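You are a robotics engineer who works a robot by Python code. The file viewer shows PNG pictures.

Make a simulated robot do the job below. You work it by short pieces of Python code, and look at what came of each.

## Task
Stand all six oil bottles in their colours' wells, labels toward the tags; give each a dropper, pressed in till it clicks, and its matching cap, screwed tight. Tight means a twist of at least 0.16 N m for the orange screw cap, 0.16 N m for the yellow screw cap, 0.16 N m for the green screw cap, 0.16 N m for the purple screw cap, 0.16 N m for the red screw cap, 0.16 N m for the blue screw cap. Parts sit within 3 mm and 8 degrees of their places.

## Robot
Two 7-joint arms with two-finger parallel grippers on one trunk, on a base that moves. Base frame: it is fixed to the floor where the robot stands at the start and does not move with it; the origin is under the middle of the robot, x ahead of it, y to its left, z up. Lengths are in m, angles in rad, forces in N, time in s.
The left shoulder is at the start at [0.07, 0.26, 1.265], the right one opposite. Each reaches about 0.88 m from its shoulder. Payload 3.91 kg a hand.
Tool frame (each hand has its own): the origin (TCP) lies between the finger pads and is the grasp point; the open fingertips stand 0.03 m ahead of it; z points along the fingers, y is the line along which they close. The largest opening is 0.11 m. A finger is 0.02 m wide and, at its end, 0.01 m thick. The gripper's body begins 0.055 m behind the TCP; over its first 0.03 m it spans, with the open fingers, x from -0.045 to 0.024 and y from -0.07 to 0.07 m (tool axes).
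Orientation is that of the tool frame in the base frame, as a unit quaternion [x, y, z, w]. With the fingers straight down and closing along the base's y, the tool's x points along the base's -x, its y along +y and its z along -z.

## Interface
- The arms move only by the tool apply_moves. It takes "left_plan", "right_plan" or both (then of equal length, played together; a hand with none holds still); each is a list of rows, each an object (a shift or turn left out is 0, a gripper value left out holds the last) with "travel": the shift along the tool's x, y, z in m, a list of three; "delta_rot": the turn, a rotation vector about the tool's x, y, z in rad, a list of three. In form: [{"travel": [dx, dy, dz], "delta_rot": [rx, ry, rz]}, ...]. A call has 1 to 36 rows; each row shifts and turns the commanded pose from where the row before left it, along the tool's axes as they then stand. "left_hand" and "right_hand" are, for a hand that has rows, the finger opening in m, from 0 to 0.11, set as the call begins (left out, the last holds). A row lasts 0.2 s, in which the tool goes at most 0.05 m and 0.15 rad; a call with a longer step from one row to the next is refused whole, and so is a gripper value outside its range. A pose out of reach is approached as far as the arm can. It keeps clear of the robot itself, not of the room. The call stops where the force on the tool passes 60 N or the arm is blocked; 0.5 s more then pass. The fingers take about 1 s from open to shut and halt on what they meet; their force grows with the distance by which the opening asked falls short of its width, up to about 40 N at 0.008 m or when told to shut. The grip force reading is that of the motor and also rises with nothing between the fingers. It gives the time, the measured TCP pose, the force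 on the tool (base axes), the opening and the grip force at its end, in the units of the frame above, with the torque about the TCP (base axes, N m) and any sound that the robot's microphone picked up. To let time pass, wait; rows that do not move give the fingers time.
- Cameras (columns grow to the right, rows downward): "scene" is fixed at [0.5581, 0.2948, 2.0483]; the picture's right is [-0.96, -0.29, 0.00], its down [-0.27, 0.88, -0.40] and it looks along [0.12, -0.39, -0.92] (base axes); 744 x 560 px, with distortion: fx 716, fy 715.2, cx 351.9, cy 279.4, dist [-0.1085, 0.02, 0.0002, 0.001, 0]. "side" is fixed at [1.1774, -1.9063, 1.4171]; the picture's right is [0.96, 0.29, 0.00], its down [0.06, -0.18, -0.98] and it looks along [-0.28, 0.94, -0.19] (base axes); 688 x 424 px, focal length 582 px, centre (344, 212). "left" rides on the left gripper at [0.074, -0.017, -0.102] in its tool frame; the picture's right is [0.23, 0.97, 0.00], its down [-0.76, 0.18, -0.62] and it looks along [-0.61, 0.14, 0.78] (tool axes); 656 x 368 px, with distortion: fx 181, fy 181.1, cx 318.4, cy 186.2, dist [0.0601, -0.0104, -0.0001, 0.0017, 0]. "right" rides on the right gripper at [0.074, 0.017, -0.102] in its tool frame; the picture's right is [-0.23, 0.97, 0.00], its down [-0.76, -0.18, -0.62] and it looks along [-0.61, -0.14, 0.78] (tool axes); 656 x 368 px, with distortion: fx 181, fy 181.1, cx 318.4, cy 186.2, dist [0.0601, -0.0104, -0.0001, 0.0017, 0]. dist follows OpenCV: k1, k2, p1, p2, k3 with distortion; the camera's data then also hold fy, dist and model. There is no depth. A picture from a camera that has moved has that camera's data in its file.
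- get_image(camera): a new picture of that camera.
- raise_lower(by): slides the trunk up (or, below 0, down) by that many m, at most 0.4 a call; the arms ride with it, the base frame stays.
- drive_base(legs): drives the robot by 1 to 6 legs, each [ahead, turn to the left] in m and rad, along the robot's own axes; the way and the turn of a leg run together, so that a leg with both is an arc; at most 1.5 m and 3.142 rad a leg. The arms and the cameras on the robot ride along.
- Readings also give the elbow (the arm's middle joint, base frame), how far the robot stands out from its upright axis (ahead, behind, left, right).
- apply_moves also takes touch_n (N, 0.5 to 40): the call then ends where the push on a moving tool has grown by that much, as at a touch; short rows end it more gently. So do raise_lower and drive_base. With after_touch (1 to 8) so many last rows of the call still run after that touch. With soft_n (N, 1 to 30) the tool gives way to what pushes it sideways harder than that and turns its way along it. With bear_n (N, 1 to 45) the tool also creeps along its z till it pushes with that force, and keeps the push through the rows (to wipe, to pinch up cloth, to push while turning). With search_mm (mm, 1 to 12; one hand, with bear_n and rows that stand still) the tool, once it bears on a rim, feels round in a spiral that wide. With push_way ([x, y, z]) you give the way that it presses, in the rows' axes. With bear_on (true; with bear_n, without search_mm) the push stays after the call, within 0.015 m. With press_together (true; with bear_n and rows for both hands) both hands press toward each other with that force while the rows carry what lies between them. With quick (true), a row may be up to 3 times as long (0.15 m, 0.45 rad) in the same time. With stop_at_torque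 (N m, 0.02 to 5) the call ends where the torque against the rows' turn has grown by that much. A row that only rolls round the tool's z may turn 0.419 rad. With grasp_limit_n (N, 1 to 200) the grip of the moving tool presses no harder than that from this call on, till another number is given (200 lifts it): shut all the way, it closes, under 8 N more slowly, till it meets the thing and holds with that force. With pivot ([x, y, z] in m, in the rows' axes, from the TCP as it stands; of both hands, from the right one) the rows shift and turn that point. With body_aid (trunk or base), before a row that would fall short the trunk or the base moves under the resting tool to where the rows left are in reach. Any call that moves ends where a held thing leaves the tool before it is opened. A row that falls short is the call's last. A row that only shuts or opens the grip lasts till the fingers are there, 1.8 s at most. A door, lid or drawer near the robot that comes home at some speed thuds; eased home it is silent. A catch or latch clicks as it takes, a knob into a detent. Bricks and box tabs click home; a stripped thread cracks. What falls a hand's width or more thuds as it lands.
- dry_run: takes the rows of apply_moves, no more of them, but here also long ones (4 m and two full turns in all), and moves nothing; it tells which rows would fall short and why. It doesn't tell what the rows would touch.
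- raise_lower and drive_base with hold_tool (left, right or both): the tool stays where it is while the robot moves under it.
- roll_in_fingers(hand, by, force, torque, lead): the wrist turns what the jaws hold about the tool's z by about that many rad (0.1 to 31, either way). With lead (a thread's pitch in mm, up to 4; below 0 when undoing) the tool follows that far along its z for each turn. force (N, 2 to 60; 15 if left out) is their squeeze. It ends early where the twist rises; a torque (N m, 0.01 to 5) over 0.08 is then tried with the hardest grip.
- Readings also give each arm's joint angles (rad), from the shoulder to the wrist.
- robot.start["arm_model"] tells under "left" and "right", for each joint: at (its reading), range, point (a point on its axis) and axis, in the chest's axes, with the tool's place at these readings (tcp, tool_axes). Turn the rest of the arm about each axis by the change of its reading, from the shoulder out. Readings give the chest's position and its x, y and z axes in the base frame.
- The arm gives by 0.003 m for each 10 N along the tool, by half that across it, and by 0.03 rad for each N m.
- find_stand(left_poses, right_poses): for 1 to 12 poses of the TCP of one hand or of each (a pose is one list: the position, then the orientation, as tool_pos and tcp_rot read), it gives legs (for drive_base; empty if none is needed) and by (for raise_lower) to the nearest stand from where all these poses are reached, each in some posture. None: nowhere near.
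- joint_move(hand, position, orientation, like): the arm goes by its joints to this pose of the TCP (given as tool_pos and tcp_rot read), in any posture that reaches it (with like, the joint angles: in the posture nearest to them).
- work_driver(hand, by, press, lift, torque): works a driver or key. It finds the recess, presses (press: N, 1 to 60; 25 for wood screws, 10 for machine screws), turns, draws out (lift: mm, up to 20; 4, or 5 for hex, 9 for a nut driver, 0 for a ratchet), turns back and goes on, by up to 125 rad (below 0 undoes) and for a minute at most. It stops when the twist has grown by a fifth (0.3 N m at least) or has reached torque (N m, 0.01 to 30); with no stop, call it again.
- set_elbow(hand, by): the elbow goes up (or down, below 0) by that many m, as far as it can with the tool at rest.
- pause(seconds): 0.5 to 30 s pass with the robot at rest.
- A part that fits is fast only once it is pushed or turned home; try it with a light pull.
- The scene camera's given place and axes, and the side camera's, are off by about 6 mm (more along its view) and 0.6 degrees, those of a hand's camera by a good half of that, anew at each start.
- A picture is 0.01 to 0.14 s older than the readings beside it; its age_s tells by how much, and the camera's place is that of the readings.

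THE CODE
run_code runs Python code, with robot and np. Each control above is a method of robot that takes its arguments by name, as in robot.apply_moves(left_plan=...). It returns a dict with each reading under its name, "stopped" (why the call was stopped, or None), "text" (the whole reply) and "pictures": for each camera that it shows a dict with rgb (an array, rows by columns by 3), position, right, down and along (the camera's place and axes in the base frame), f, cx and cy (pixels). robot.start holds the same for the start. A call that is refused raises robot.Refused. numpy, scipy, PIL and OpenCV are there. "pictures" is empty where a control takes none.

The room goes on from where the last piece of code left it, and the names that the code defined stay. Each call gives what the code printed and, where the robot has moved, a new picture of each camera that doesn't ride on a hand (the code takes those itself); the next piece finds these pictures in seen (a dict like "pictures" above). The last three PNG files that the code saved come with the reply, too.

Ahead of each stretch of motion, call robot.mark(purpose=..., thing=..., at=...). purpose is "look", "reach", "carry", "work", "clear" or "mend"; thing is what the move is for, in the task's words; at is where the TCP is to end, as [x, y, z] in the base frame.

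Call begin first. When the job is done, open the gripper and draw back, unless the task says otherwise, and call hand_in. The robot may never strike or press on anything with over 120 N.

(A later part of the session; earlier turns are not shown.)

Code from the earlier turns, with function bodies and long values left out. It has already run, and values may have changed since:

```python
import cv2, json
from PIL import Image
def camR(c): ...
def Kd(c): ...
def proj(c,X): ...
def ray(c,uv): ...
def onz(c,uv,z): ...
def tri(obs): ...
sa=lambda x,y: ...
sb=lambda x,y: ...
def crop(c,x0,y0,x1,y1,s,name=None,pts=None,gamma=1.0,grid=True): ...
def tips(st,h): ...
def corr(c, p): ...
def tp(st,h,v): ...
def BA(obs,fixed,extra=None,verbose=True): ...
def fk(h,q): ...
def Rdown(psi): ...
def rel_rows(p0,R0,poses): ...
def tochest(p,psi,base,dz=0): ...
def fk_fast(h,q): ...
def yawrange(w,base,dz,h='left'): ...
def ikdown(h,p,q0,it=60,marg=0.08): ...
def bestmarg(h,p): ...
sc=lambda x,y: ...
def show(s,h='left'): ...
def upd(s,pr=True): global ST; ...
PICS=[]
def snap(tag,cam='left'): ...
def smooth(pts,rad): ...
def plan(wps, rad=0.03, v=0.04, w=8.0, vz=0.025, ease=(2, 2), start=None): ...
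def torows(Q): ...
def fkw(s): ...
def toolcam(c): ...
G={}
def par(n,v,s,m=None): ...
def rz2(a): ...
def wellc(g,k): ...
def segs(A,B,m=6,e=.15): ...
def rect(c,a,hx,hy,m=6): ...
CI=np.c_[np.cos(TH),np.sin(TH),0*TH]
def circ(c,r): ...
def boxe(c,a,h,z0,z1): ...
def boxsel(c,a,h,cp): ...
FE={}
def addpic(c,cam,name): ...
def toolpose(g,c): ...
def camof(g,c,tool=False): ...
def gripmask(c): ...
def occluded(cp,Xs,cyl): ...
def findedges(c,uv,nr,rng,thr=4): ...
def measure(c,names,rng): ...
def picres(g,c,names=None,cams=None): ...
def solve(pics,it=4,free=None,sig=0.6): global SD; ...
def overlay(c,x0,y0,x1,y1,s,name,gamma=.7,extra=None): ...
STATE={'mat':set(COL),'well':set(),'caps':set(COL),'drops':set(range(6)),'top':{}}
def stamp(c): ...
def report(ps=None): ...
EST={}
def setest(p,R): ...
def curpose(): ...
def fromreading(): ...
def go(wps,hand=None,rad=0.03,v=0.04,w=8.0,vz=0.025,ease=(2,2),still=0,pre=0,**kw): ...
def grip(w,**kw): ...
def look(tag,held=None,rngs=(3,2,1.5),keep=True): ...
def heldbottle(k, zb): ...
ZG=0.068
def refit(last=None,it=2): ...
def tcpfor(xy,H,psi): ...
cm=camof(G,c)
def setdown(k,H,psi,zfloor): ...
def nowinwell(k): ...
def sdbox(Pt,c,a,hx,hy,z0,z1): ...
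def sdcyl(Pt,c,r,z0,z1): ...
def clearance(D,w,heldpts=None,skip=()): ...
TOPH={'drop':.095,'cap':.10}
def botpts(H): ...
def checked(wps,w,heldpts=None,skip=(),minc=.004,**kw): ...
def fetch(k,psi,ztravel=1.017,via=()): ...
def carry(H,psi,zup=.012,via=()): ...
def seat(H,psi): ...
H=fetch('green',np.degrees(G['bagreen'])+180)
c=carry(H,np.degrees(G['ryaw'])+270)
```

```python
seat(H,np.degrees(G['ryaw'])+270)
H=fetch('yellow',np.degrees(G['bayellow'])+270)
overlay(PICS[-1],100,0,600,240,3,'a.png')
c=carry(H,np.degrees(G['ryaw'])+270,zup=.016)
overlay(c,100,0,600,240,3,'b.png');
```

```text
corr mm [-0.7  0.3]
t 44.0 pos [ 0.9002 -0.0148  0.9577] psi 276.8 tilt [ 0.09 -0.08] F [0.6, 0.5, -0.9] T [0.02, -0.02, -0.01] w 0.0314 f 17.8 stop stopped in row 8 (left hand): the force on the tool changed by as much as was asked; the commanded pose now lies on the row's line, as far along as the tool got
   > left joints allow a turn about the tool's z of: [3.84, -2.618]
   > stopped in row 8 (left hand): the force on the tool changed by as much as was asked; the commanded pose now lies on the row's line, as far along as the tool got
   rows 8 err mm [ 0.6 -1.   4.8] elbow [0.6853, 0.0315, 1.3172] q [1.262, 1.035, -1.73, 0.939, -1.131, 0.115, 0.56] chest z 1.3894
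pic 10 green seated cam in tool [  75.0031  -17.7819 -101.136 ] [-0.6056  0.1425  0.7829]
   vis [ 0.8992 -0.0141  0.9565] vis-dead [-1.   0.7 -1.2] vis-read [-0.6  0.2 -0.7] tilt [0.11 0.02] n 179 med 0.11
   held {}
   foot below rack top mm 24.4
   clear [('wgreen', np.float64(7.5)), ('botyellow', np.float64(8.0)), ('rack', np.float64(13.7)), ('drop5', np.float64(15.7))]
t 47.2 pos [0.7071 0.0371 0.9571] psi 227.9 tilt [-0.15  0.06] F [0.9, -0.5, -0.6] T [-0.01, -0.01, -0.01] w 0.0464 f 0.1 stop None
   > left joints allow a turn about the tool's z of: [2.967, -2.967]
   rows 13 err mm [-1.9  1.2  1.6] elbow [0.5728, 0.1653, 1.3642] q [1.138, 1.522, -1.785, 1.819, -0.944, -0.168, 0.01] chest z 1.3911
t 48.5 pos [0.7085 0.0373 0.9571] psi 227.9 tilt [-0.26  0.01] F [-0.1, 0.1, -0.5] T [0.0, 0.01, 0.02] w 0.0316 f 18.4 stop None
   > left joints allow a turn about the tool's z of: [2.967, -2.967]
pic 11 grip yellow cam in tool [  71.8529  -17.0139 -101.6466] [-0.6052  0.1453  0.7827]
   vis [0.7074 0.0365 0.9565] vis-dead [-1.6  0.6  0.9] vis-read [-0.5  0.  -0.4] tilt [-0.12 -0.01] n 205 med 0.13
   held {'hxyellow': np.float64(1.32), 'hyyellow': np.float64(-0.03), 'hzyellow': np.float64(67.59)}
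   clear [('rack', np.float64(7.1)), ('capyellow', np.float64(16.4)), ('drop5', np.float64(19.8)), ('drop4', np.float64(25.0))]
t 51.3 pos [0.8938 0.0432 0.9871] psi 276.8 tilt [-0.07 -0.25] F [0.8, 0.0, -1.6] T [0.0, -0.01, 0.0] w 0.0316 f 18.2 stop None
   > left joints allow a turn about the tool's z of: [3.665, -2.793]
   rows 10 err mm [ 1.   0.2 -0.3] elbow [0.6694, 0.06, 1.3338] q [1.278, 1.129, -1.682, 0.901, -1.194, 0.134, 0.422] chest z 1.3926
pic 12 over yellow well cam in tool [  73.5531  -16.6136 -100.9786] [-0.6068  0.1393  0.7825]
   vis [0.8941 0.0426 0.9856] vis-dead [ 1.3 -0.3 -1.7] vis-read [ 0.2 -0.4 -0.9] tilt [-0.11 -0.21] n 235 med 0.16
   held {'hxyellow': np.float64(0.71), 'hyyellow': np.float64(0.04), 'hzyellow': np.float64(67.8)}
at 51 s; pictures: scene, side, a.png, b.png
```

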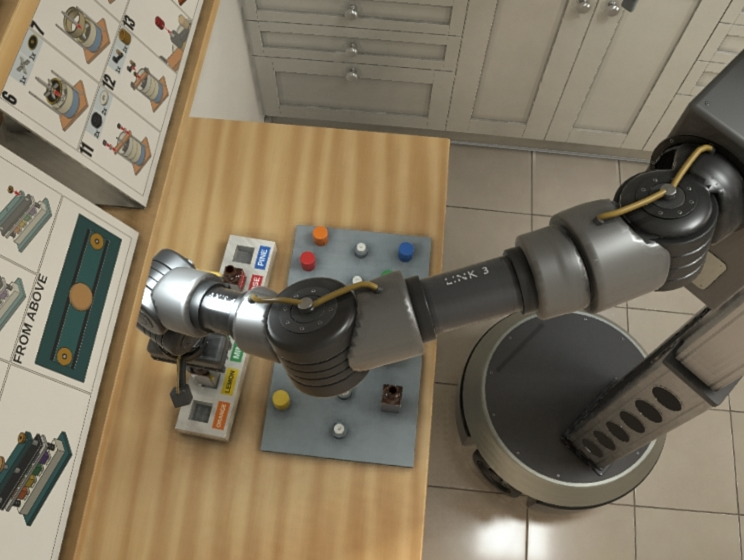

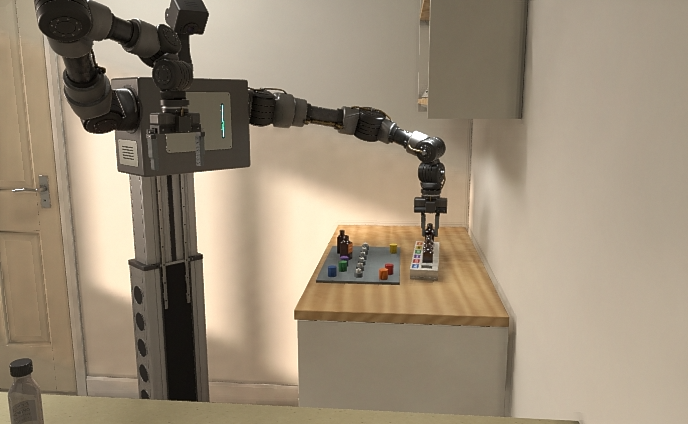

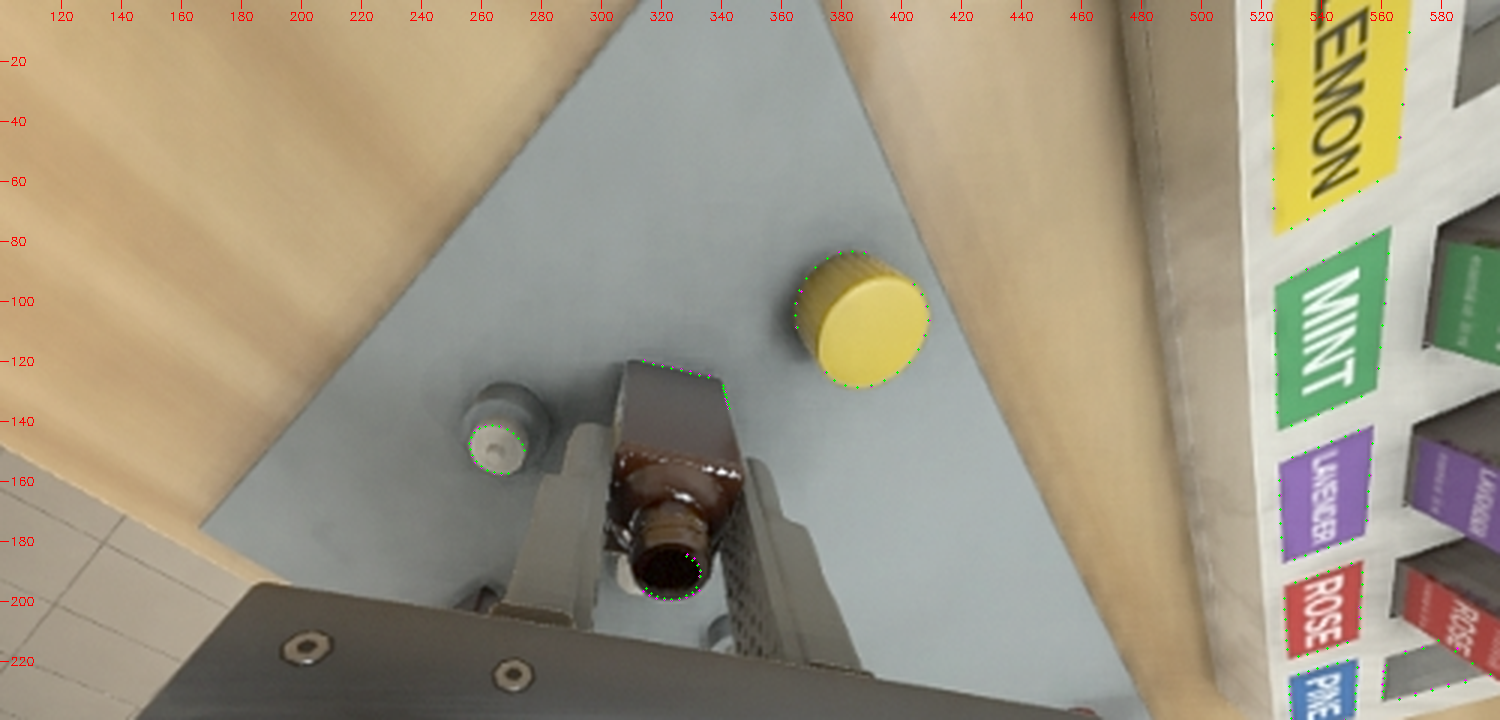

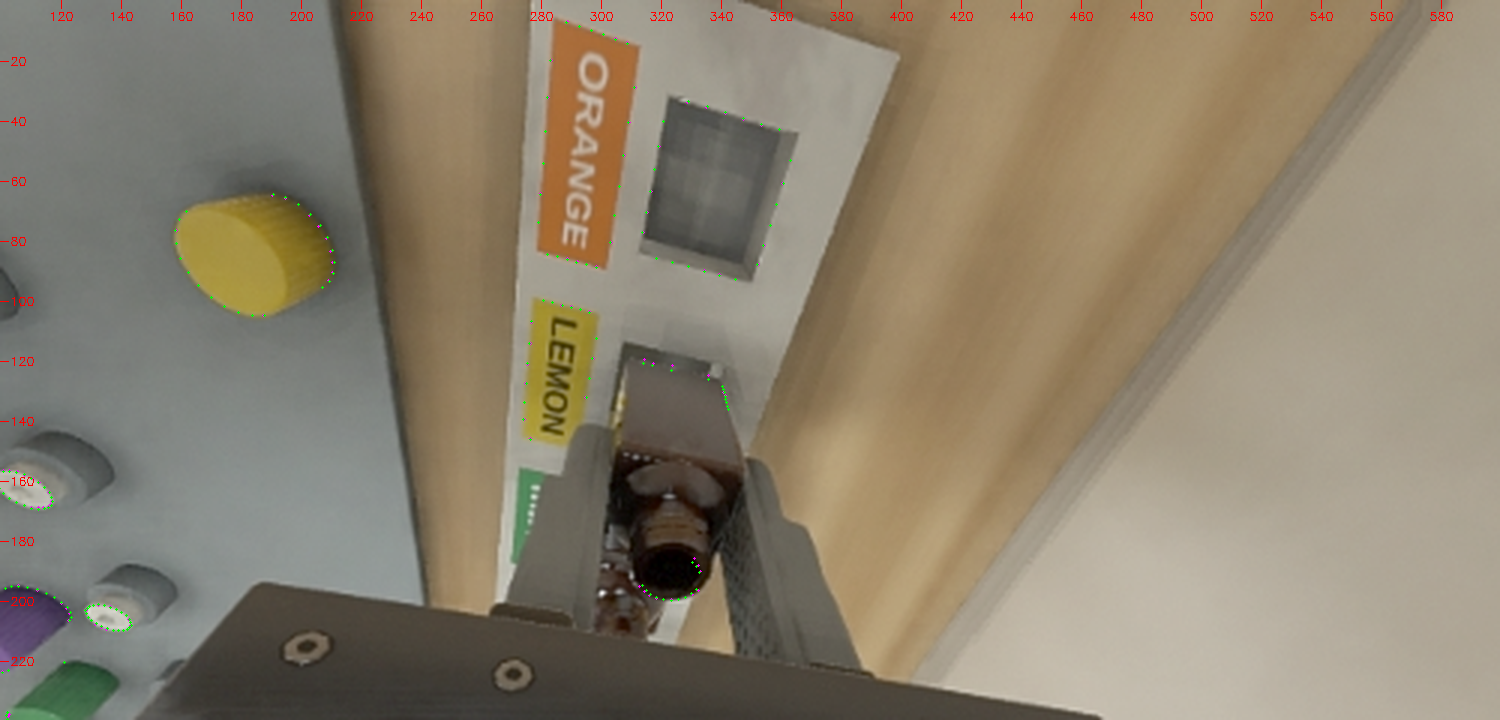

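```python
seat(H,np.degrees(G['ryaw'])+270)
H=fetch('orange',np.degrees(G['baorange'])+270)
overlay(PICS[-1],0,0,656,240,2,'a.png')
c=carry(H,np.degrees(G['ryaw'])+90,zup=.016,via=[[0.815,0.085,1.003,125]])
overlay(c,100,0,600,240,3,'b.png');
```

```text
corr mm [-1.3  0.6]
t 53.5 pos [0.8928 0.0433 0.958 ] psi 276.6 tilt [-0.34  0.3 ] F [0.8, 1.1, -0.2] T [0.02, 0.0, -0.02] w 0.0316 f 18.3 stop stopped in row 8 (left hand): the force on the tool changed by as much as was asked; the commanded pose now lies on the row's line, as far along as the tool got
   > left joints allow a turn about the tool's z of: [3.84, -2.793]
   > stopped in row 8 (left hand): the force on the tool changed by as much as was asked; the commanded pose now lies on the row's line, as far along as the tool got
   rows 8 err mm [-0.1  0.1  5.7] elbow [0.677, 0.0485, 1.3179] q [1.213, 1.087, -1.688, 0.84, -1.138, 0.154, 0.414] chest z 1.3926
pic 13 yellow seated cam in tool [  72.7874  -15.9957 -102.4833] [-0.607   0.1434  0.7816]
   vis [0.8935 0.0426 0.9579] vis-dead [ 0.7 -0.7 -0.1] vis-read [ 0.1 -0.1 -0.3] tilt [-0.28  0.32] n 192 med 0.12
   held {}
   foot below rack top mm 22.5
   clear [('wyellow', np.float64(7.4)), ('botorange', np.float64(8.0)), ('rack', np.float64(15.1)), ('drop3', np.float64(20.2))]
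t 57.2 pos [ 0.6337 -0.0879  0.9558] psi 258.6 tilt [ 0.23 -0.1 ] F [-0.6, -0.5, 0.1] T [0.01, 0.01, 0.02] w 0.0465 f 0.1 stop None
   > left joints allow a turn about the tool's z of: [4.014, -1.92]
   rows 15 err mm [ 0.1 -0.4  0.3] elbow [0.6183, 0.1247, 1.332] q [1.07, 1.328, -1.74, 2.178, -1.063, -0.459, 1.037] chest z 1.3897
t 58.9 pos [ 0.6343 -0.088   0.9546] psi 258.6 tilt [ 0.15 -0.18] F [-1.5, -0.6, 0.7] T [-0.02, 0.06, 0.01] w 0.0314 f 19.7 stop None
   > left joints allow a turn about the tool's z of: [4.014, -1.92]
pic 14 grip orange cam in tool [  72.5956  -17.2898 -102.5382] [-0.606   0.1415  0.7829]
   vis [ 0.6339 -0.0881  0.9548] vis-dead [ 0.3 -0.6 -0.7] vis-read [-0.1  0.5 -0. ] tilt [ 0.11 -0.11] n 217 med 0.16
   held {'hxorange': np.float64(1.09), 'hyorange': np.float64(0.11), 'hzorange': np.float64(67.85)}
   clear [('rack', np.float64(7.1)), ('capyellow', np.float64(17.7)), ('drop3', np.float64(21.1)), ('drop4', np.float64(21.7))]
t 64.1 pos [0.8842 0.1037 0.9884] psi 96.9 tilt [ 0.58 -0.21] F [-0.1, -0.4, -1.3] T [0.01, -0.02, 0.01] w 0.0314 f 19.3 stop None
   > left joints allow a turn about the tool's z of: [0.524, -6.283]
   rows 24 err mm [-1.6  0.8  0.8] elbow [0.6614, 0.077, 1.3376] q [1.286, 1.19, -1.761, 0.827, -1.147, 0.22, -2.826] chest z 1.3924
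pic 15 over orange well cam in tool [  74.5161  -17.5222 -102.3771] [-0.607   0.1417  0.7819]
   vis [0.8844 0.1041 0.9886] vis-dead [-1.4  1.2  1. ] vis-read [-0.1  0.6  0.1] tilt [ 0.65 -0.22] n 176 med 0.16
   held {'hxorange': np.float64(1.31), 'hyorange': np.float64(-0.08), 'hzorange': np.float64(67.96)}
at 64 s; pictures: scene, side, a.png, b.png
```

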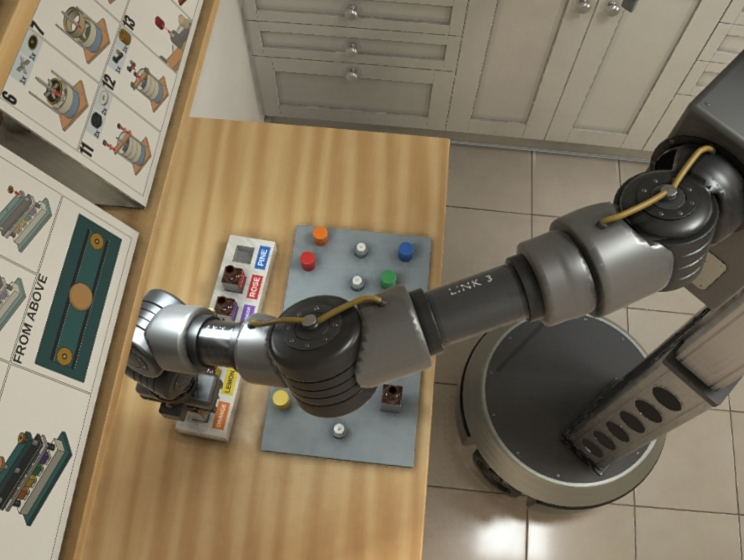

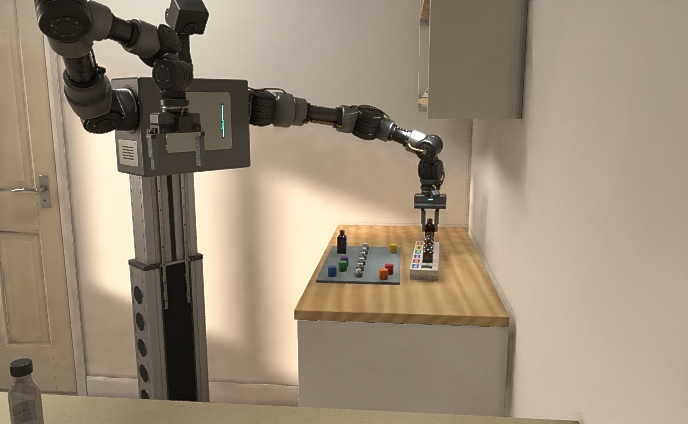

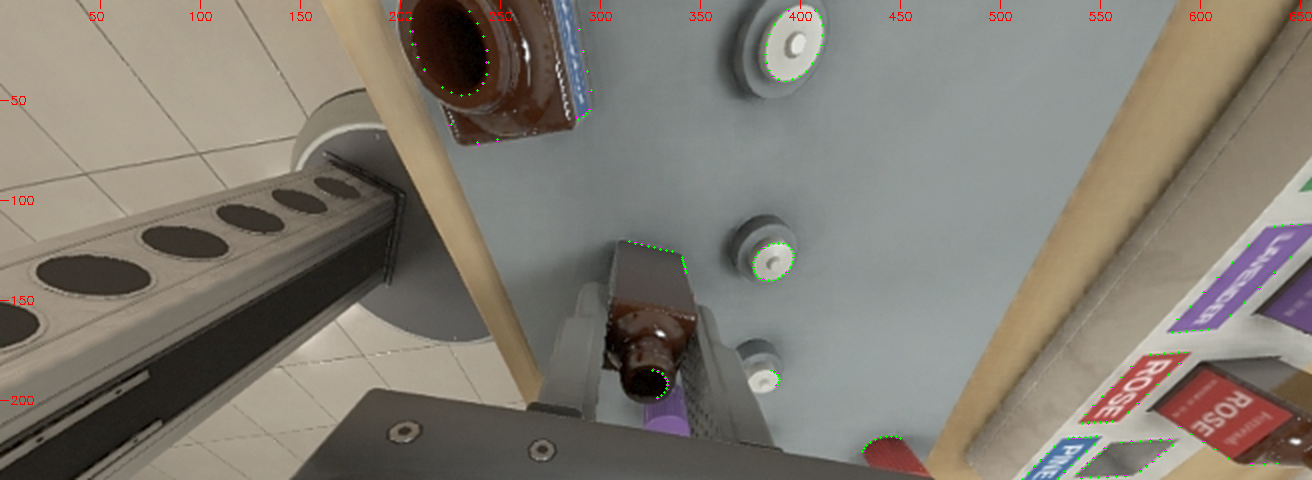

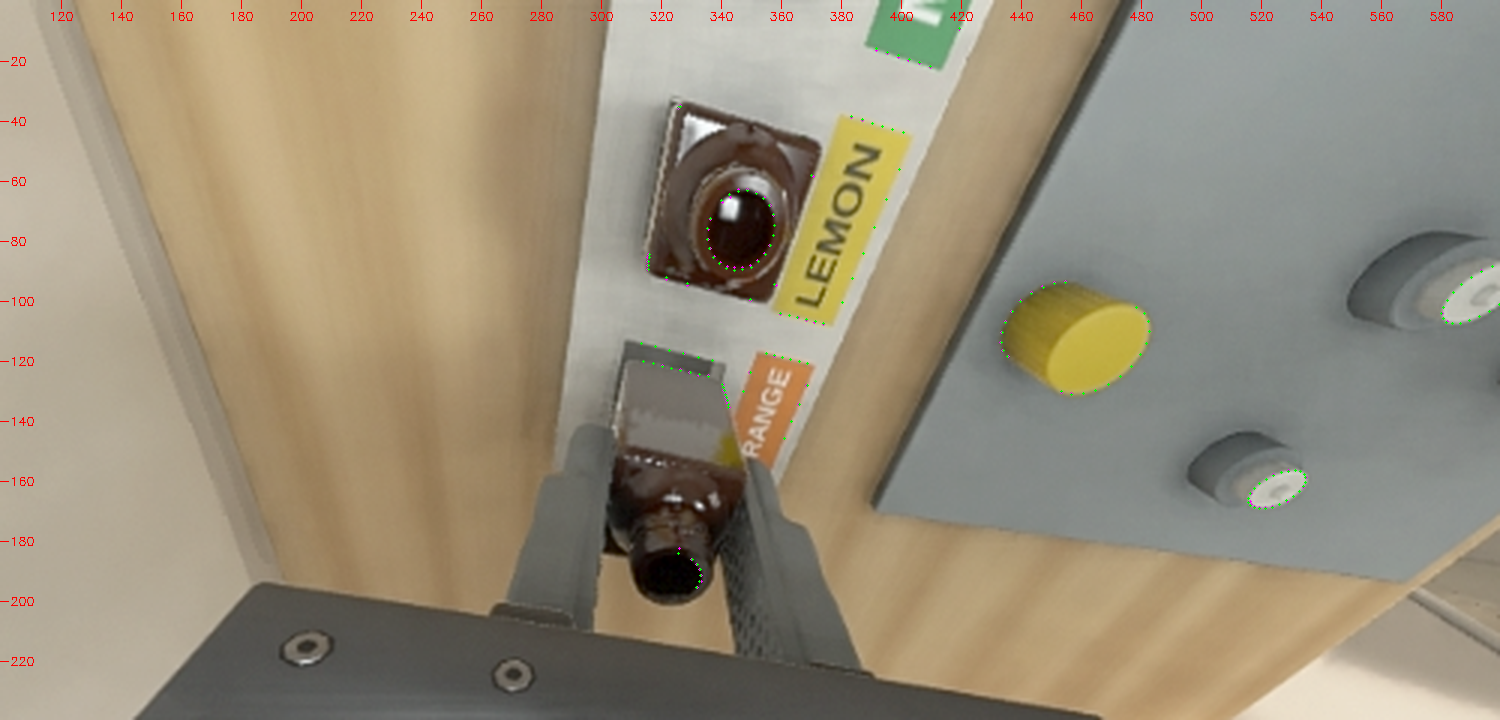

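```python
seat(H,np.degrees(G['ryaw'])+90)
H=fetch('blue',np.degrees(G['bablue'])+90)
overlay(PICS[-1],0,0,656,240,2,'a.png')
c=carry(H,np.degrees(G['ryaw'])+270,zup=.016,via=[[0.85,-0.172,1.003,245]])
overlay(c,100,0,600,240,3,'b.png');
```

```text
corr mm [ 1.2 -0.9]
t 66.3 pos [0.886  0.1034 0.9568] psi 96.8 tilt [-0.43  0.38] F [0.7, -0.3, -0.9] T [0.02, -0.04, 0.01] w 0.0314 f 19.4 stop stopped in row 8 (left hand): the force on the tool changed by as much as was asked; the commanded pose now lies on the row's line, as far along as the tool got
   > left joints allow a turn about the tool's z of: [0.524, -6.283]
   > stopped in row 8 (left hand): the force on the tool changed by as much as was asked; the commanded pose now lies on the row's line, as far along as the tool got
   rows 8 err mm [0.4 0.4 4.5] elbow [0.6716, 0.0538, 1.3126] q [1.21, 1.107, -1.789, 0.693, -1.091, 0.291, -2.845] chest z 1.3921
pic 16 orange seated cam in tool [  75.6873  -17.8994 -101.0898] [-0.6042  0.143   0.7839]
   vis [0.8869 0.1024 0.9562] vis-dead [ 0.9 -1.  -0.6] vis-read [ 0.4 -0.1 -0. ] tilt [-0.4  0.2] n 148 med 0.17
   held {}
   foot below rack top mm 24.3
   clear [('worange', np.float64(6.8)), ('botblue', np.float64(8.0)), ('rack', np.float64(13.6)), ('wyellow', np.float64(33.4))]
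t 70.2 pos [ 0.5937 -0.0113  0.9563] psi 102.3 tilt [-0.34  0.13] F [-0.3, -0.2, 0.3] T [-0.03, 0.04, 0.02] w 0.0465 f 0.1 stop None
   > left joints allow a turn about the tool's z of: [1.047, -4.887]
   rows 15 err mm [-2.1 -0.8  0.9] elbow [0.5621, 0.1719, 1.3652] q [1.007, 1.553, -1.838, 2.208, -0.859, -0.461, -1.944] chest z 1.3909
t 71.4 pos [ 0.5942 -0.0113  0.956 ] psi 102.3 tilt [-0.18  0.14] F [-0.4, 0.2, 0.4] T [0.0, -0.03, -0.01] w 0.0315 f 17.2 stop None
   > left joints allow a turn about the tool's z of: [1.047, -4.887]
pic 17 grip blue cam in tool [  74.3662  -18.724  -101.2795] [-0.6072  0.1399  0.7821]
   vis [ 0.5957 -0.0113  0.9557] vis-dead [-0.1 -0.8  0.3] vis-read [ 0.5 -0.   0.1] tilt [-0.08  0.15] n 107 med 0.12
   held {'hxblue': np.float64(0.11), 'hyblue': np.float64(-0.22), 'hzblue': np.float64(67.81)}
   clear [('rack', np.float64(7.1)), ('wred', np.float64(20.7)), ('drop3', np.float64(21.1)), ('drop2', np.float64(30.0))]
t 77.0 pos [ 0.9208 -0.1857  0.9899] psi 277.0 tilt [ 0.09 -0.08] F [-0.1, 0.6, -0.6] T [-0.01, 0.02, -0.01] w 0.0317 f 17.5 stop None
   > left joints allow a turn about the tool's z of: [4.189, -2.269]
   rows 26 err mm [0.3 0.4 2.5] elbow [0.7261, -0.0749, 1.3246] q [1.354, 0.75, -1.693, 0.911, -1.258, 0.037, 0.798] chest z 1.3938
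pic 18 over blue well cam in tool [  73.4888  -17.9622 -101.434 ] [-0.6072  0.1431  0.7815]
   vis [ 0.9195 -0.1856  0.9889] vis-dead [-1.   0.5  1.5] vis-read [-0.9  0.4 -0.7] tilt [ 0.17 -0.06] n 222 med 0.15
   held {'hxblue': np.float64(0.31), 'hyblue': np.float64(-0.28), 'hzblue': np.float64(67.91)}
at 77 s; pictures: scene, side, a.png, b.png
```

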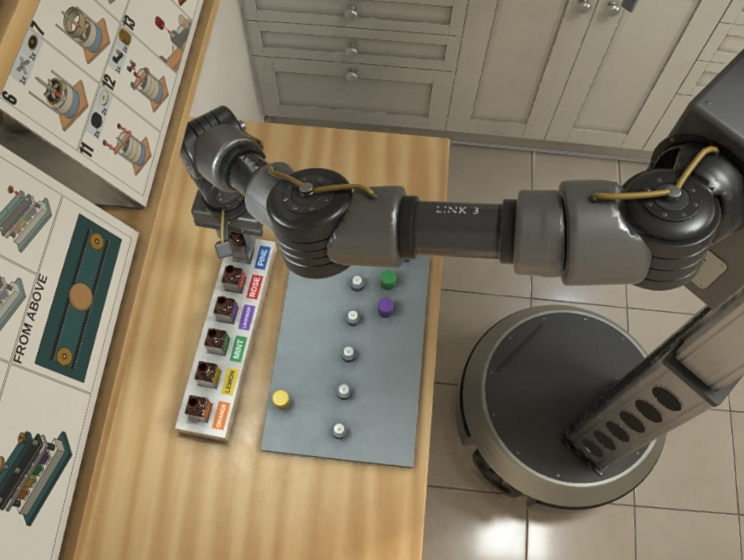

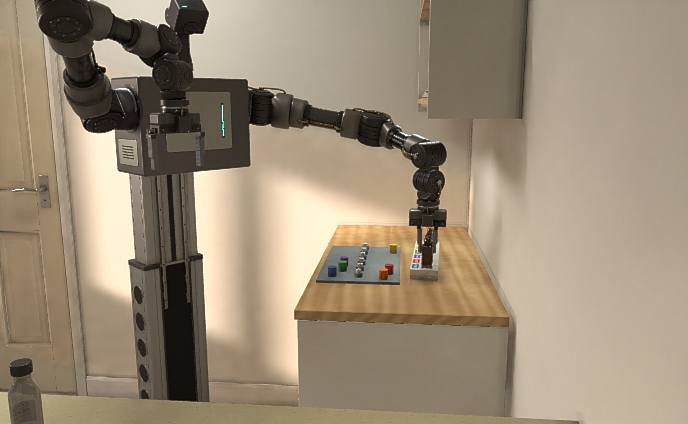

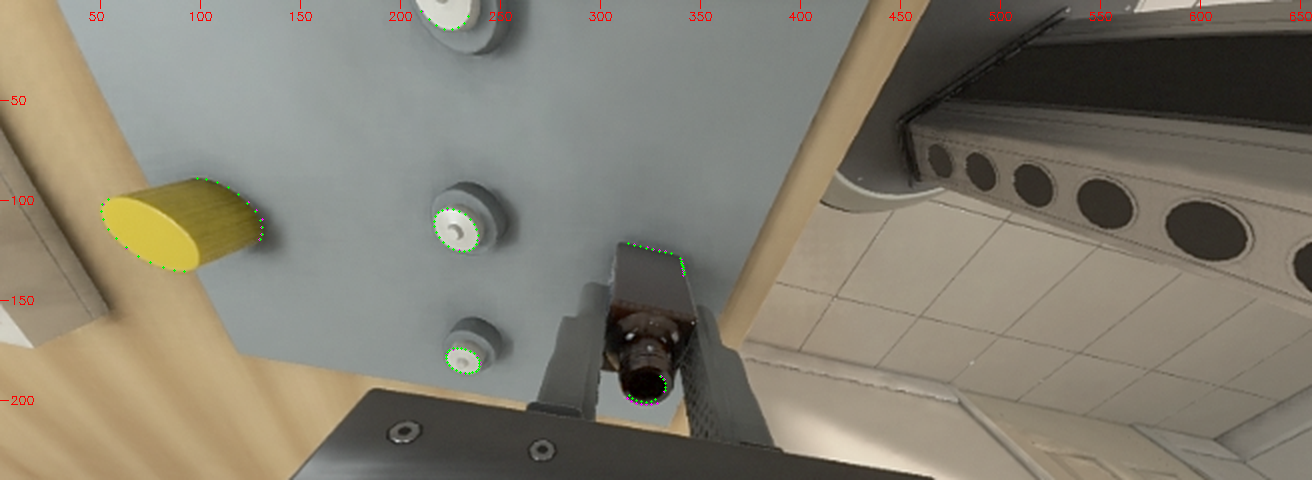

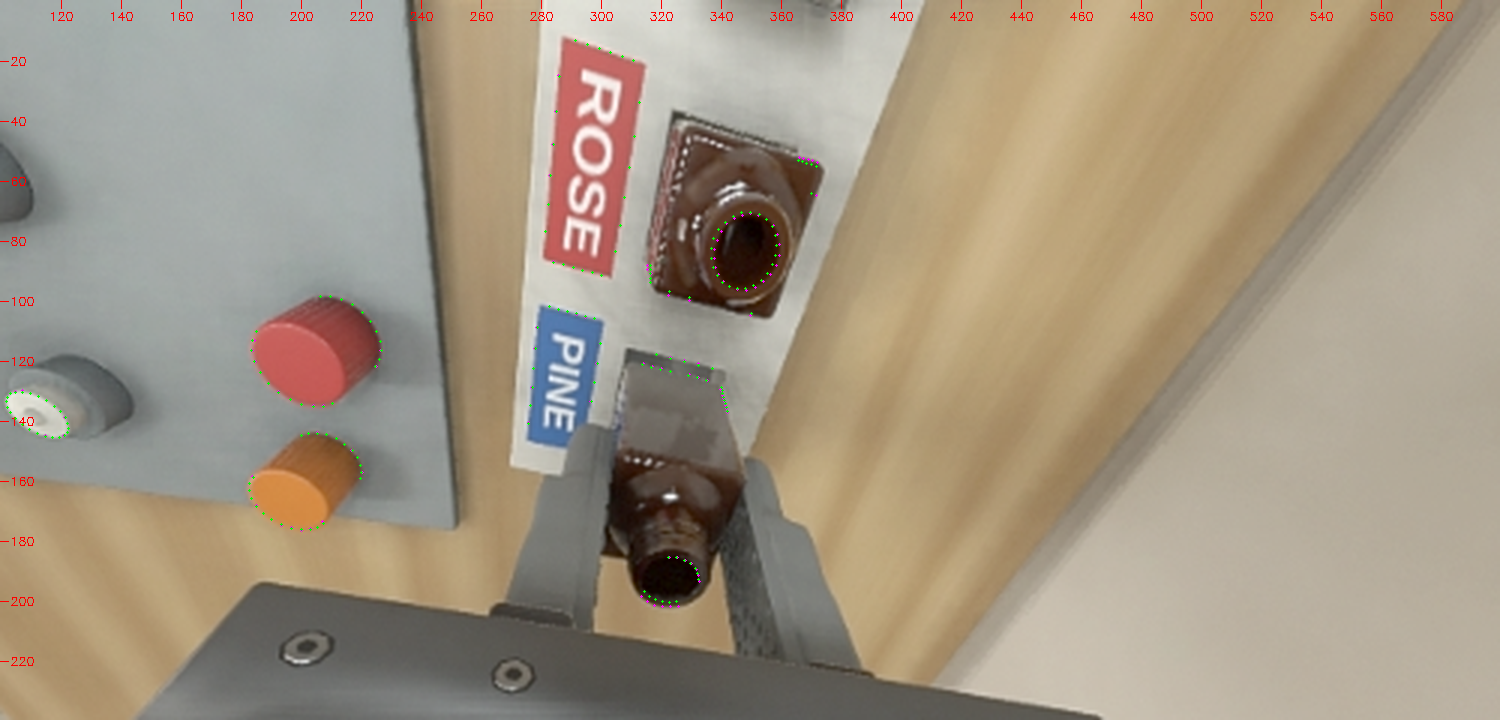

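```python
seat(H,np.degrees(G['ryaw'])+270)
refit(it=2); report('rx ry ryaw rz pitch ws mz bs bh nh nri cr ch dr dh fx fy fz wd'.split())
def virt(c,target,half=.022,n=300):
    # upright perspective view of a place, from the picture's own viewpoint
    cm=camof(G,c); v=np.array(target)-cm['position']; d=np.linalg.norm(v); v/=d
    r=np.cross(v,[0,0,1.]); r/=np.linalg.norm(r); dn=np.cross(v,r)
    a=np.linspace(-half,half,n); Pp=np.array(target)+a[None,:,None]*r+a[:,None,None]*dn
    uv=proj(cm,Pp.reshape(-1,3)).reshape(n,n,2).astype(np.float32)
    im=cv2.remap(c['rgb'],uv[...,0],uv[...,1],cv2.INTER_CUBIC)
    def to(Xs):
        Y=np.atleast_2d(Xs)-cm['position']; Y=Y*(d/(Y@v))[:,None]+cm['position']-target
        return np.c_[(Y@r+half)/(2*half)*(n-1),(Y@dn+half)/(2*half)*(n-1)]
    return im,to,np.degrees(np.arcsin(-v[2])),d
cand=[]
for j,c in enumerate(PICS):
    cm=camof(G,c); m=gripmask(c)
    for i in range(6):
        t=np.array([G[f'dx{i}'],G[f'dy{i}'],G['mz']+.014]); Y=(t-cm['position'])@camR(cm).T
        if Y[2]<.03 or np.hypot(Y[0],Y[1])/Y[2]>1.8: continue
        uv=proj(cm,t)[0]
        if not(20<uv[0]<636 and 20<uv[1]<340) or m[int(uv[1]),int(uv[0])]: continue
        d=np.linalg.norm(t-cm['position']); el=np.degrees(np.arcsin((cm['position'][2]-t[2])/d)); sc_=np.linalg.norm(proj(cm,t+[0,0,.001])[0]-uv)
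        cand.append((sc_,j,i,el))
cand.sort(reverse=True); ims=[]
for sc_,j,i,el in cand[:12]:
    t=np.array([G[f'dx{i}'],G[f'dy{i}'],G['mz']+.014]); im,to,el,d=virt(PICS[j],t,n=330); im=(255*(im/255.)**.75).astype(np.uint8)
    cv2.putText(im,'p%d d%d el%.0f %.2f'%(j,i,el,sc_),(4,14),0,.5,(255,0,0),1)
    cm=camof(G,PICS[j]); u=cm['position']-t; u[2]=0; u/=np.linalg.norm(u); r=np.cross([0,0,1],u)
    for z in np.arange(0,.031,.005):
        for rr in(.014,):
            q=to(np.r_[t[:2],G['mz']+z]+rr*r)[0]; cv2.line(im,(int(q[0]),int(q[1])),(int(q[0])+12,int(q[1])),(255,0,0),1)
    ims.append(im)
Image.fromarray(np.vstack([np.hstack(ims[i:i+4]) for i in(0,4,8)])).save('a.png')
```

```text
corr mm [ 1.  -0.6]
t 79.2 pos [ 0.921  -0.1861  0.9568] psi 276.8 tilt [0.16 0.01] F [-1.2, 1.2, 0.9] T [0.02, 0.01, 0.0] w 0.0317 f 17.4 stop stopped in row 8 (left hand): the force on the tool changed by as much as was asked; the commanded pose now lies on the row's line, as far along as the tool got
   > left joints allow a turn about the tool's z of: [4.189, -2.618]
   > stopped in row 8 (left hand): the force on the tool changed by as much as was asked; the commanded pose now lies on the row's line, as far along as the tool got
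   rows 8 err mm [0.3 0.2 4.5] elbow [0.7228, -0.0893, 1.3085] q [1.297, 0.703, -1.705, 0.812, -1.199, 0.058, 0.75] chest z 1.3937
pic 19 blue seated cam in tool [  73.1958  -16.554  -100.8594] [-0.6067  0.1402  0.7824]
   vis [ 0.9207 -0.1864  0.9567] vis-dead [-0.3 -0.3 -0.1] vis-read [-0.5  0.   0.5] tilt [0.08 0.02] n 162 med 0.16
   held {}
   foot below rack top mm 23.9
scene [-0.67  0.54  0.37] [-0.7733 -1.7204 -4.3678] sd [2.4729 2.4096 1.3937]
side [-0.09 -0.03 -0.26] [-2.9109  2.1179 -0.6274] sd [4.1689 4.1491 3.7609]
left [ 0.06 -0.35 -0.08] [-3.996   0.1807 -0.3006] sd [0.1618 0.3161 0.4137]
{'rx': (np.float64(0.9031), 0.19), 'ry': (np.float64(-0.0421), 0.19), 'ryaw': (np.float64(0.1194), 1.03), 'rz': (np.float64(0.9126), 0.51), 'pitch': (np.float64(0.058), 0.06), 'ws': (np.float64(0.0168), 0.04), 'mz': (np.float64(0.8873), 0.49), 'bs': (np.float64(0.0149), 0.07), 'bh': (np.float64(0.0596), 0.38), 'nh': (np.float64(0.0827), 0.22), 'nri': (np.float64(0.0063), 0.05), 'cr': (np.float64(0.013), 0.05), 'ch': (np.float64(0.0295), 0.15), 'dr': (np.float64(0.008), 0.03), 'dh': (np.float64(0.022), 0.14), 'fx': (np.float64(0.0097), 0.33), 'fy': (np.float64(0.0005), 0.3), 'fz': (np.float64(0.0302), 0.65), 'wd': (np.float64(0.0243), 0.49)}
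at 79 s; pictures: scene, side, a.png
```

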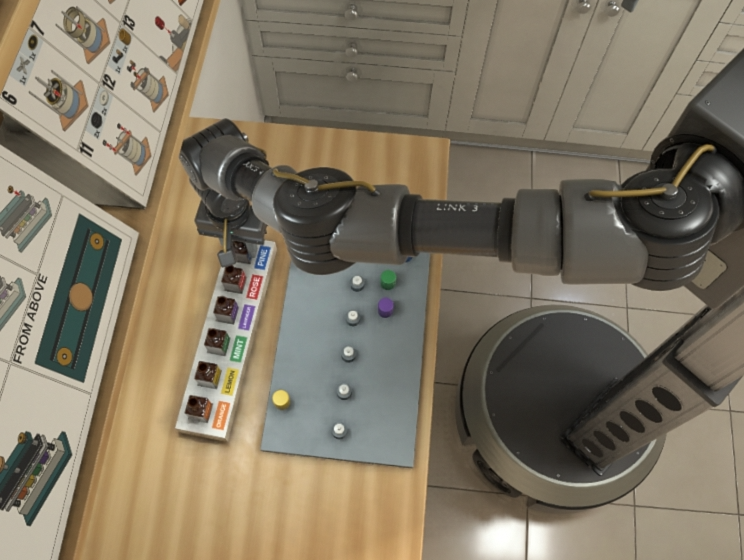

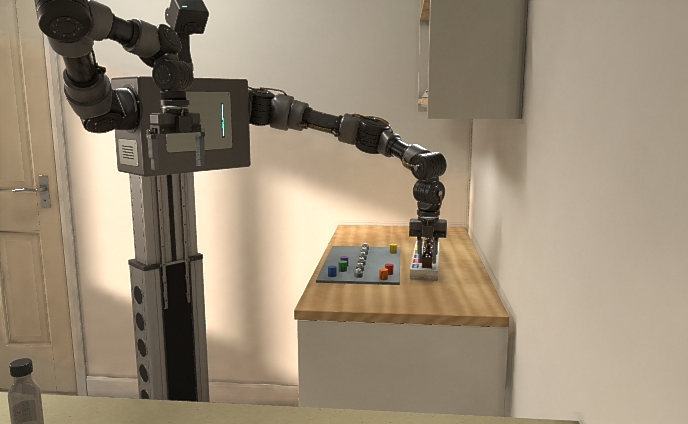

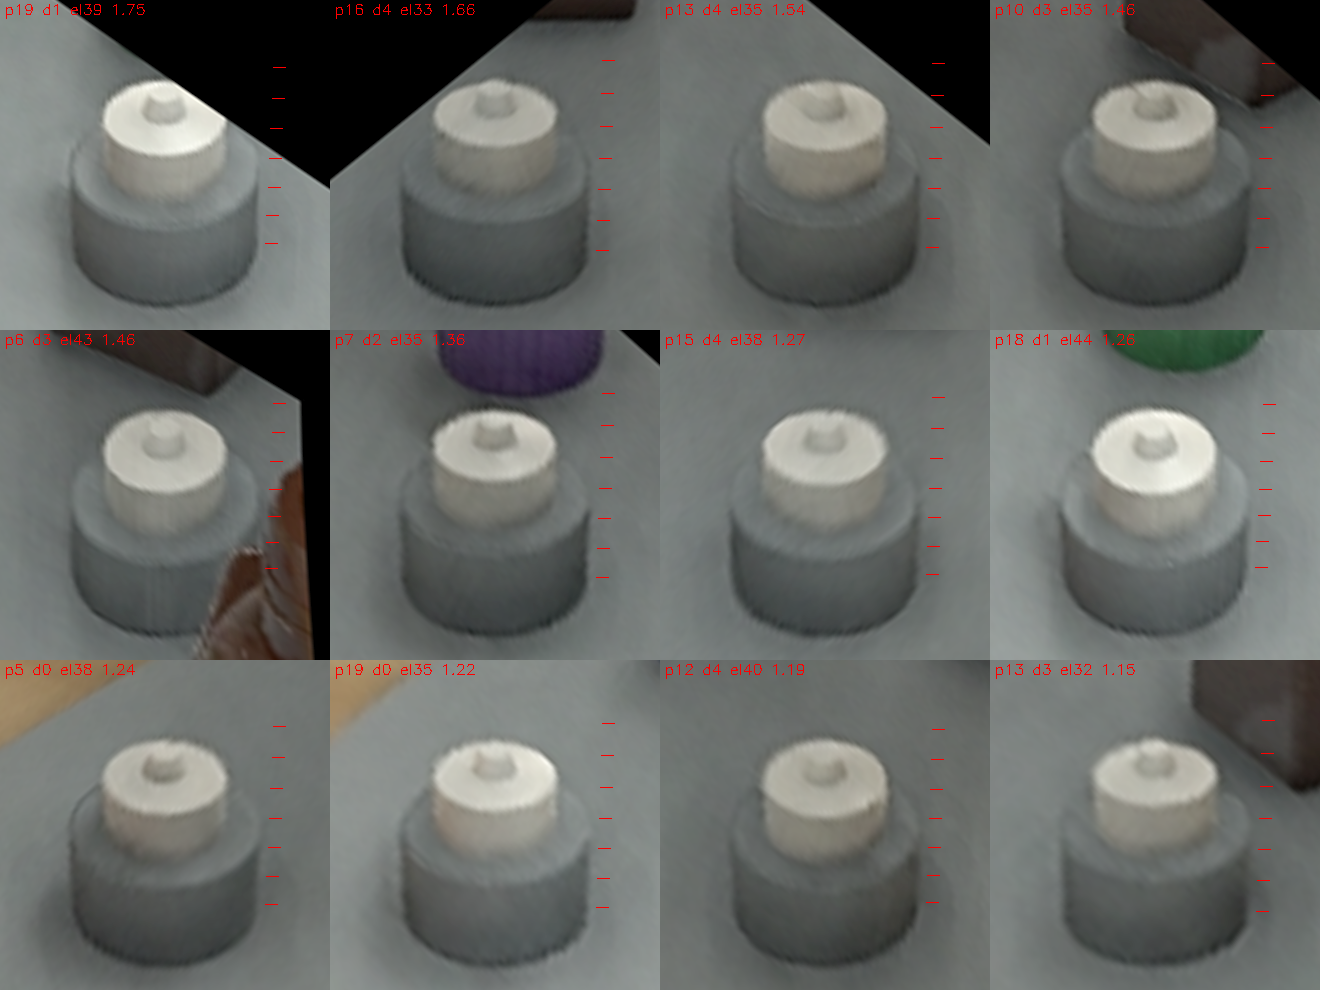

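```python
PS=np.degrees(G['ryaw'])+270
ZD=0.046
def todrop(i,w,zt,psi=None):
    psi=PS if psi is None else psi
    p,R,a=curpose(); b=np.array([G[f'dx{i}'],G[f'dy{i}']])
    robot.mark(purpose='reach',thing='dropper',at=[b[0],b[1],G['mz']+ZD])
    s=checked([[p[0],p[1],zt,a],[b[0]+.03,b[1],zt-.01,psi],[b[0],b[1],G['mz']+ZD+.04,psi],[b[0],b[1],G['mz']+ZD+.014,psi]],w,rad=[.012,.03,.015],hand=w,pre=1,ease=(1,2),minc=.003)
    assert not s['stopped']
    return look(f'over dropper {i}')
c=todrop(0,.040,1.015)
overlay(c,100,0,600,240,3,'a.png');overlay(c,270,100,380,200,10,'b.png',gamma=.6);
```

```text
clear [('wblue', np.float64(4.5)), ('drop0', np.float64(12.4)), ('rack', np.float64(14.2)), ('wred', np.float64(33.3))]
t 82.2 pos [ 0.7253 -0.2646  0.9486] psi 276.8 tilt [-0.24 -0.1 ] F [-0.5, -1.4, -0.5] T [0.0, 0.02, 0.02] w 0.0405 f 0.0 stop None
   > left joints allow a turn about the tool's z of: [4.712, -1.396]
   rows 12 err mm [ 0.5 -0.1  1.3] elbow [0.7158, -0.0524, 1.3084] q [1.293, 0.808, -1.815, 1.787, -1.171, -0.274, 1.562] chest z 1.3934
pic 20 over dropper 0 cam in tool [  72.2398  -19.3937 -101.601 ] [-0.607   0.1416  0.782 ]
   vis [ 0.7244 -0.2662  0.9486] vis-dead [-0.4 -1.7  1.3] vis-read [ 0.2 -0.6  0.2] tilt [-0.27 -0.08] n 161 med 0.11
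at 82 s; pictures: scene, side, a.png, b.png
```

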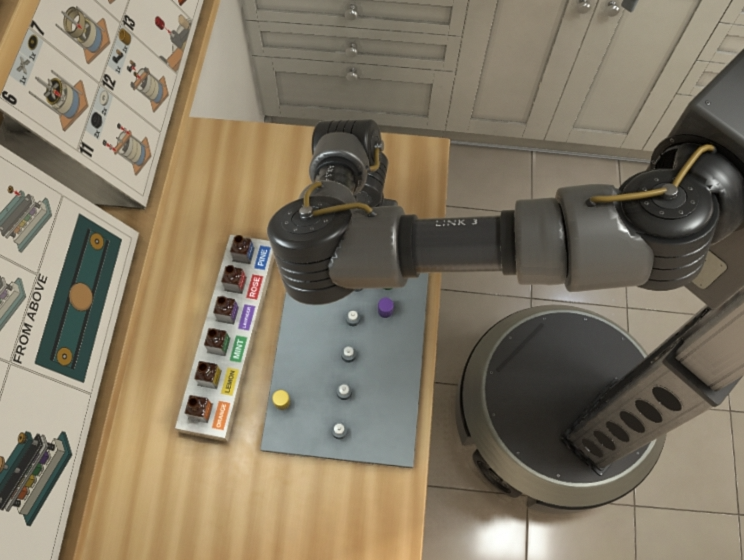

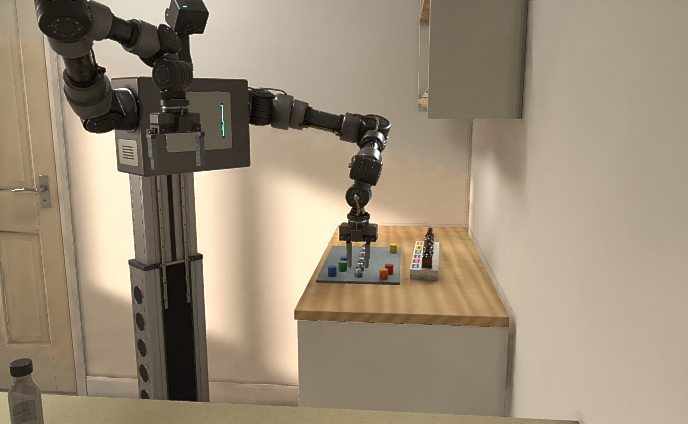

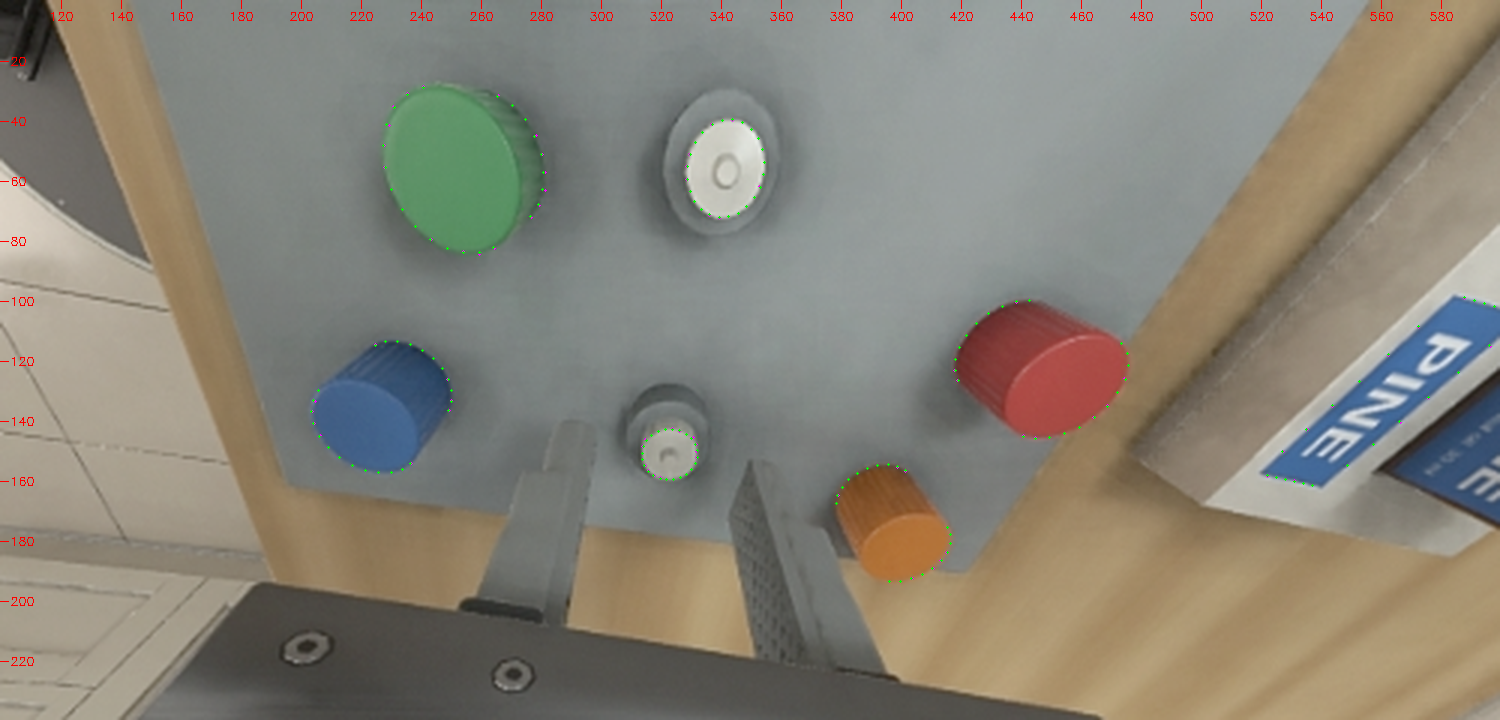

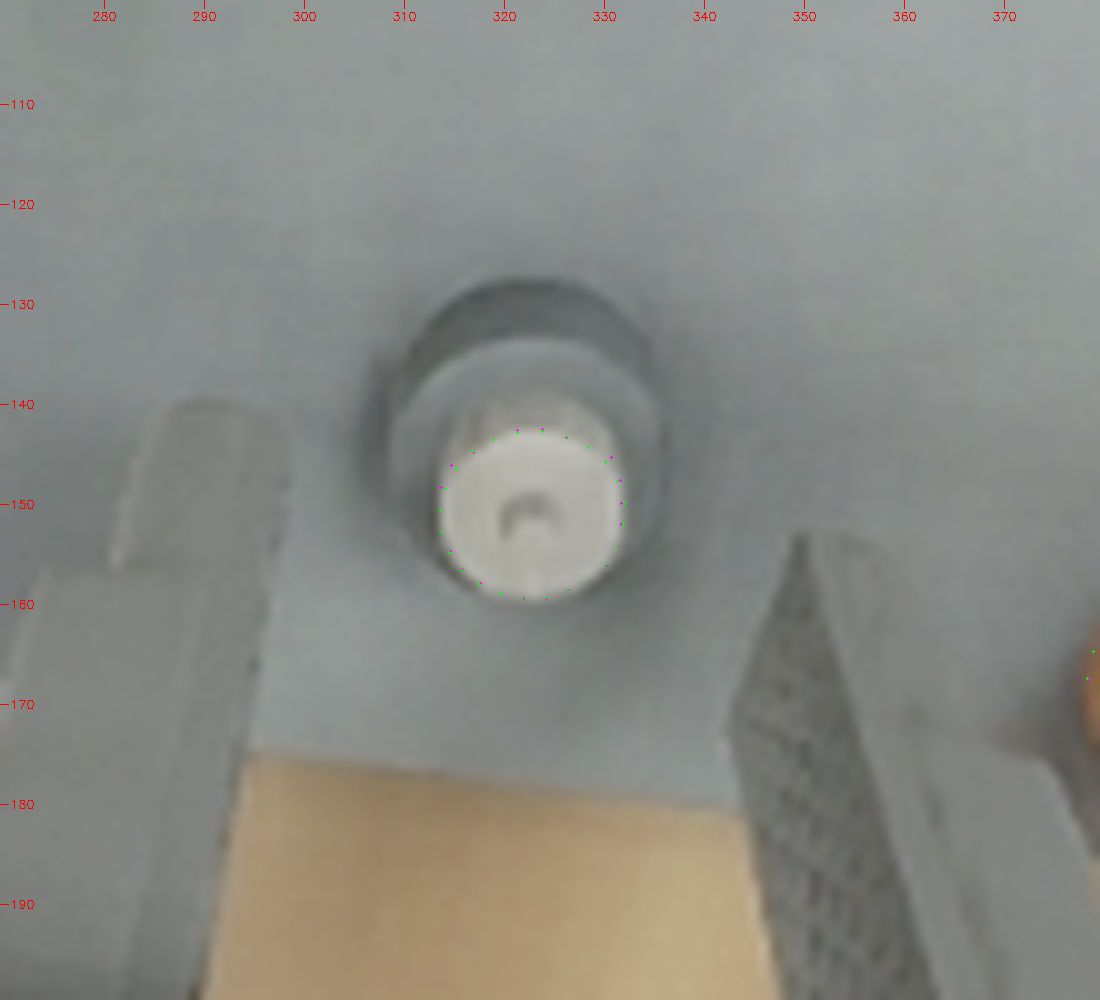

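```python
def helddrop(i,z):
    ps=[f'qx{i}',f'qy{i}',f'qz{i}']; par(ps[0],0,.002);par(ps[1],0,.0007);par(ps[2],z,.0004)
    FE[f'Tdrop{i}']=(lambda g:circ([g[ps[0]],g[ps[1]],g[ps[2]]],g['dr']),ps+['dr'],lambda g,cp:np.abs(CI[:,1])<.9)
    hull=lambda g:np.vstack([circ([g[ps[0]],g[ps[1]],g[ps[2]]+z],r)[0] for z,r in((-.005,.003),(0,.008),(.007,.008),(.021,.006))])
    return dict(feat=[f'Tdrop{i}'],par=ps,hull=hull,i=i)
def takedrop(i):
    p,R,a=curpose(); b=np.array([G[f'dx{i}'],G[f'dy{i}']]); print('   corr',((b-p[:2])*1000).round(1))
    s=go([[b[0],b[1],p[2]-.005,PS],[b[0],b[1],G['mz']+ZD,PS]],rad=.002,vz=.008,ease=(0,1),hand=.026)
    s=grip(0.0,grasp_limit_n=200); assert .012<s['left_gripper_width']<.019
    STATE['drops'].discard(i)
    c=look(f'grip dropper {i}'); z=EST['p'][2]-G['mz']-G['dh']; H=helddrop(i,z)
    c['feat']+=H['feat']
    for rng in(2.5,1.5): measure(c,H['feat'],rng); solve([c],2,free=set(H['par']),sig=.5)
    print('   held',{n_:round(G[n_]*1000,2) for n_ in H['par']})
    return H
H=takedrop(0); c=PICS[-1]
overlay(c,100,0,600,240,3,'a.png');overlay(c,280,120,370,200,12,'b.png',gamma=.6);
```

```text
corr [0.4 1.7]
t 83.2 pos [ 0.7258 -0.2633  0.9333] psi 277.1 tilt [0. 0.] F [0.6, 0.2, -0.5] T [-0.02, -0.01, -0.03] w 0.0263 f 0.1 stop None
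   > left joints allow a turn about the tool's z of: [4.712, -1.571]
   rows 3 err mm [1.  1.2 0. ] elbow [0.7145, -0.0516, 1.3009] q [1.262, 0.801, -1.82, 1.754, -1.14, -0.295, 1.538] chest z 1.3934
t 83.7 pos [ 0.7257 -0.2633  0.9334] psi 277.1 tilt [0. 0.] F [-1.0, 1.1, 0.9] T [-0.01, 0.04, 0.03] w 0.0143 f 40.0 stop None
   > left joints allow a turn about the tool's z of: [4.712, -1.571]
pic 21 grip dropper 0 cam in tool [  73.1355  -16.9437 -101.6   ] [-0.6059  0.1437  0.7824]
   vis [ 0.7251 -0.2637  0.9332] vis-dead [ 0.4  0.8 -0.1] vis-read [-0.7 -0.1  0. ] tilt [0.08 0.08] n 142 med 0.13
   held {'qx0': np.float64(-0.41), 'qy0': np.float64(0.27), 'qz0': np.float64(23.91)}
at 84 s; pictures: scene, side, a.png, b.png
```

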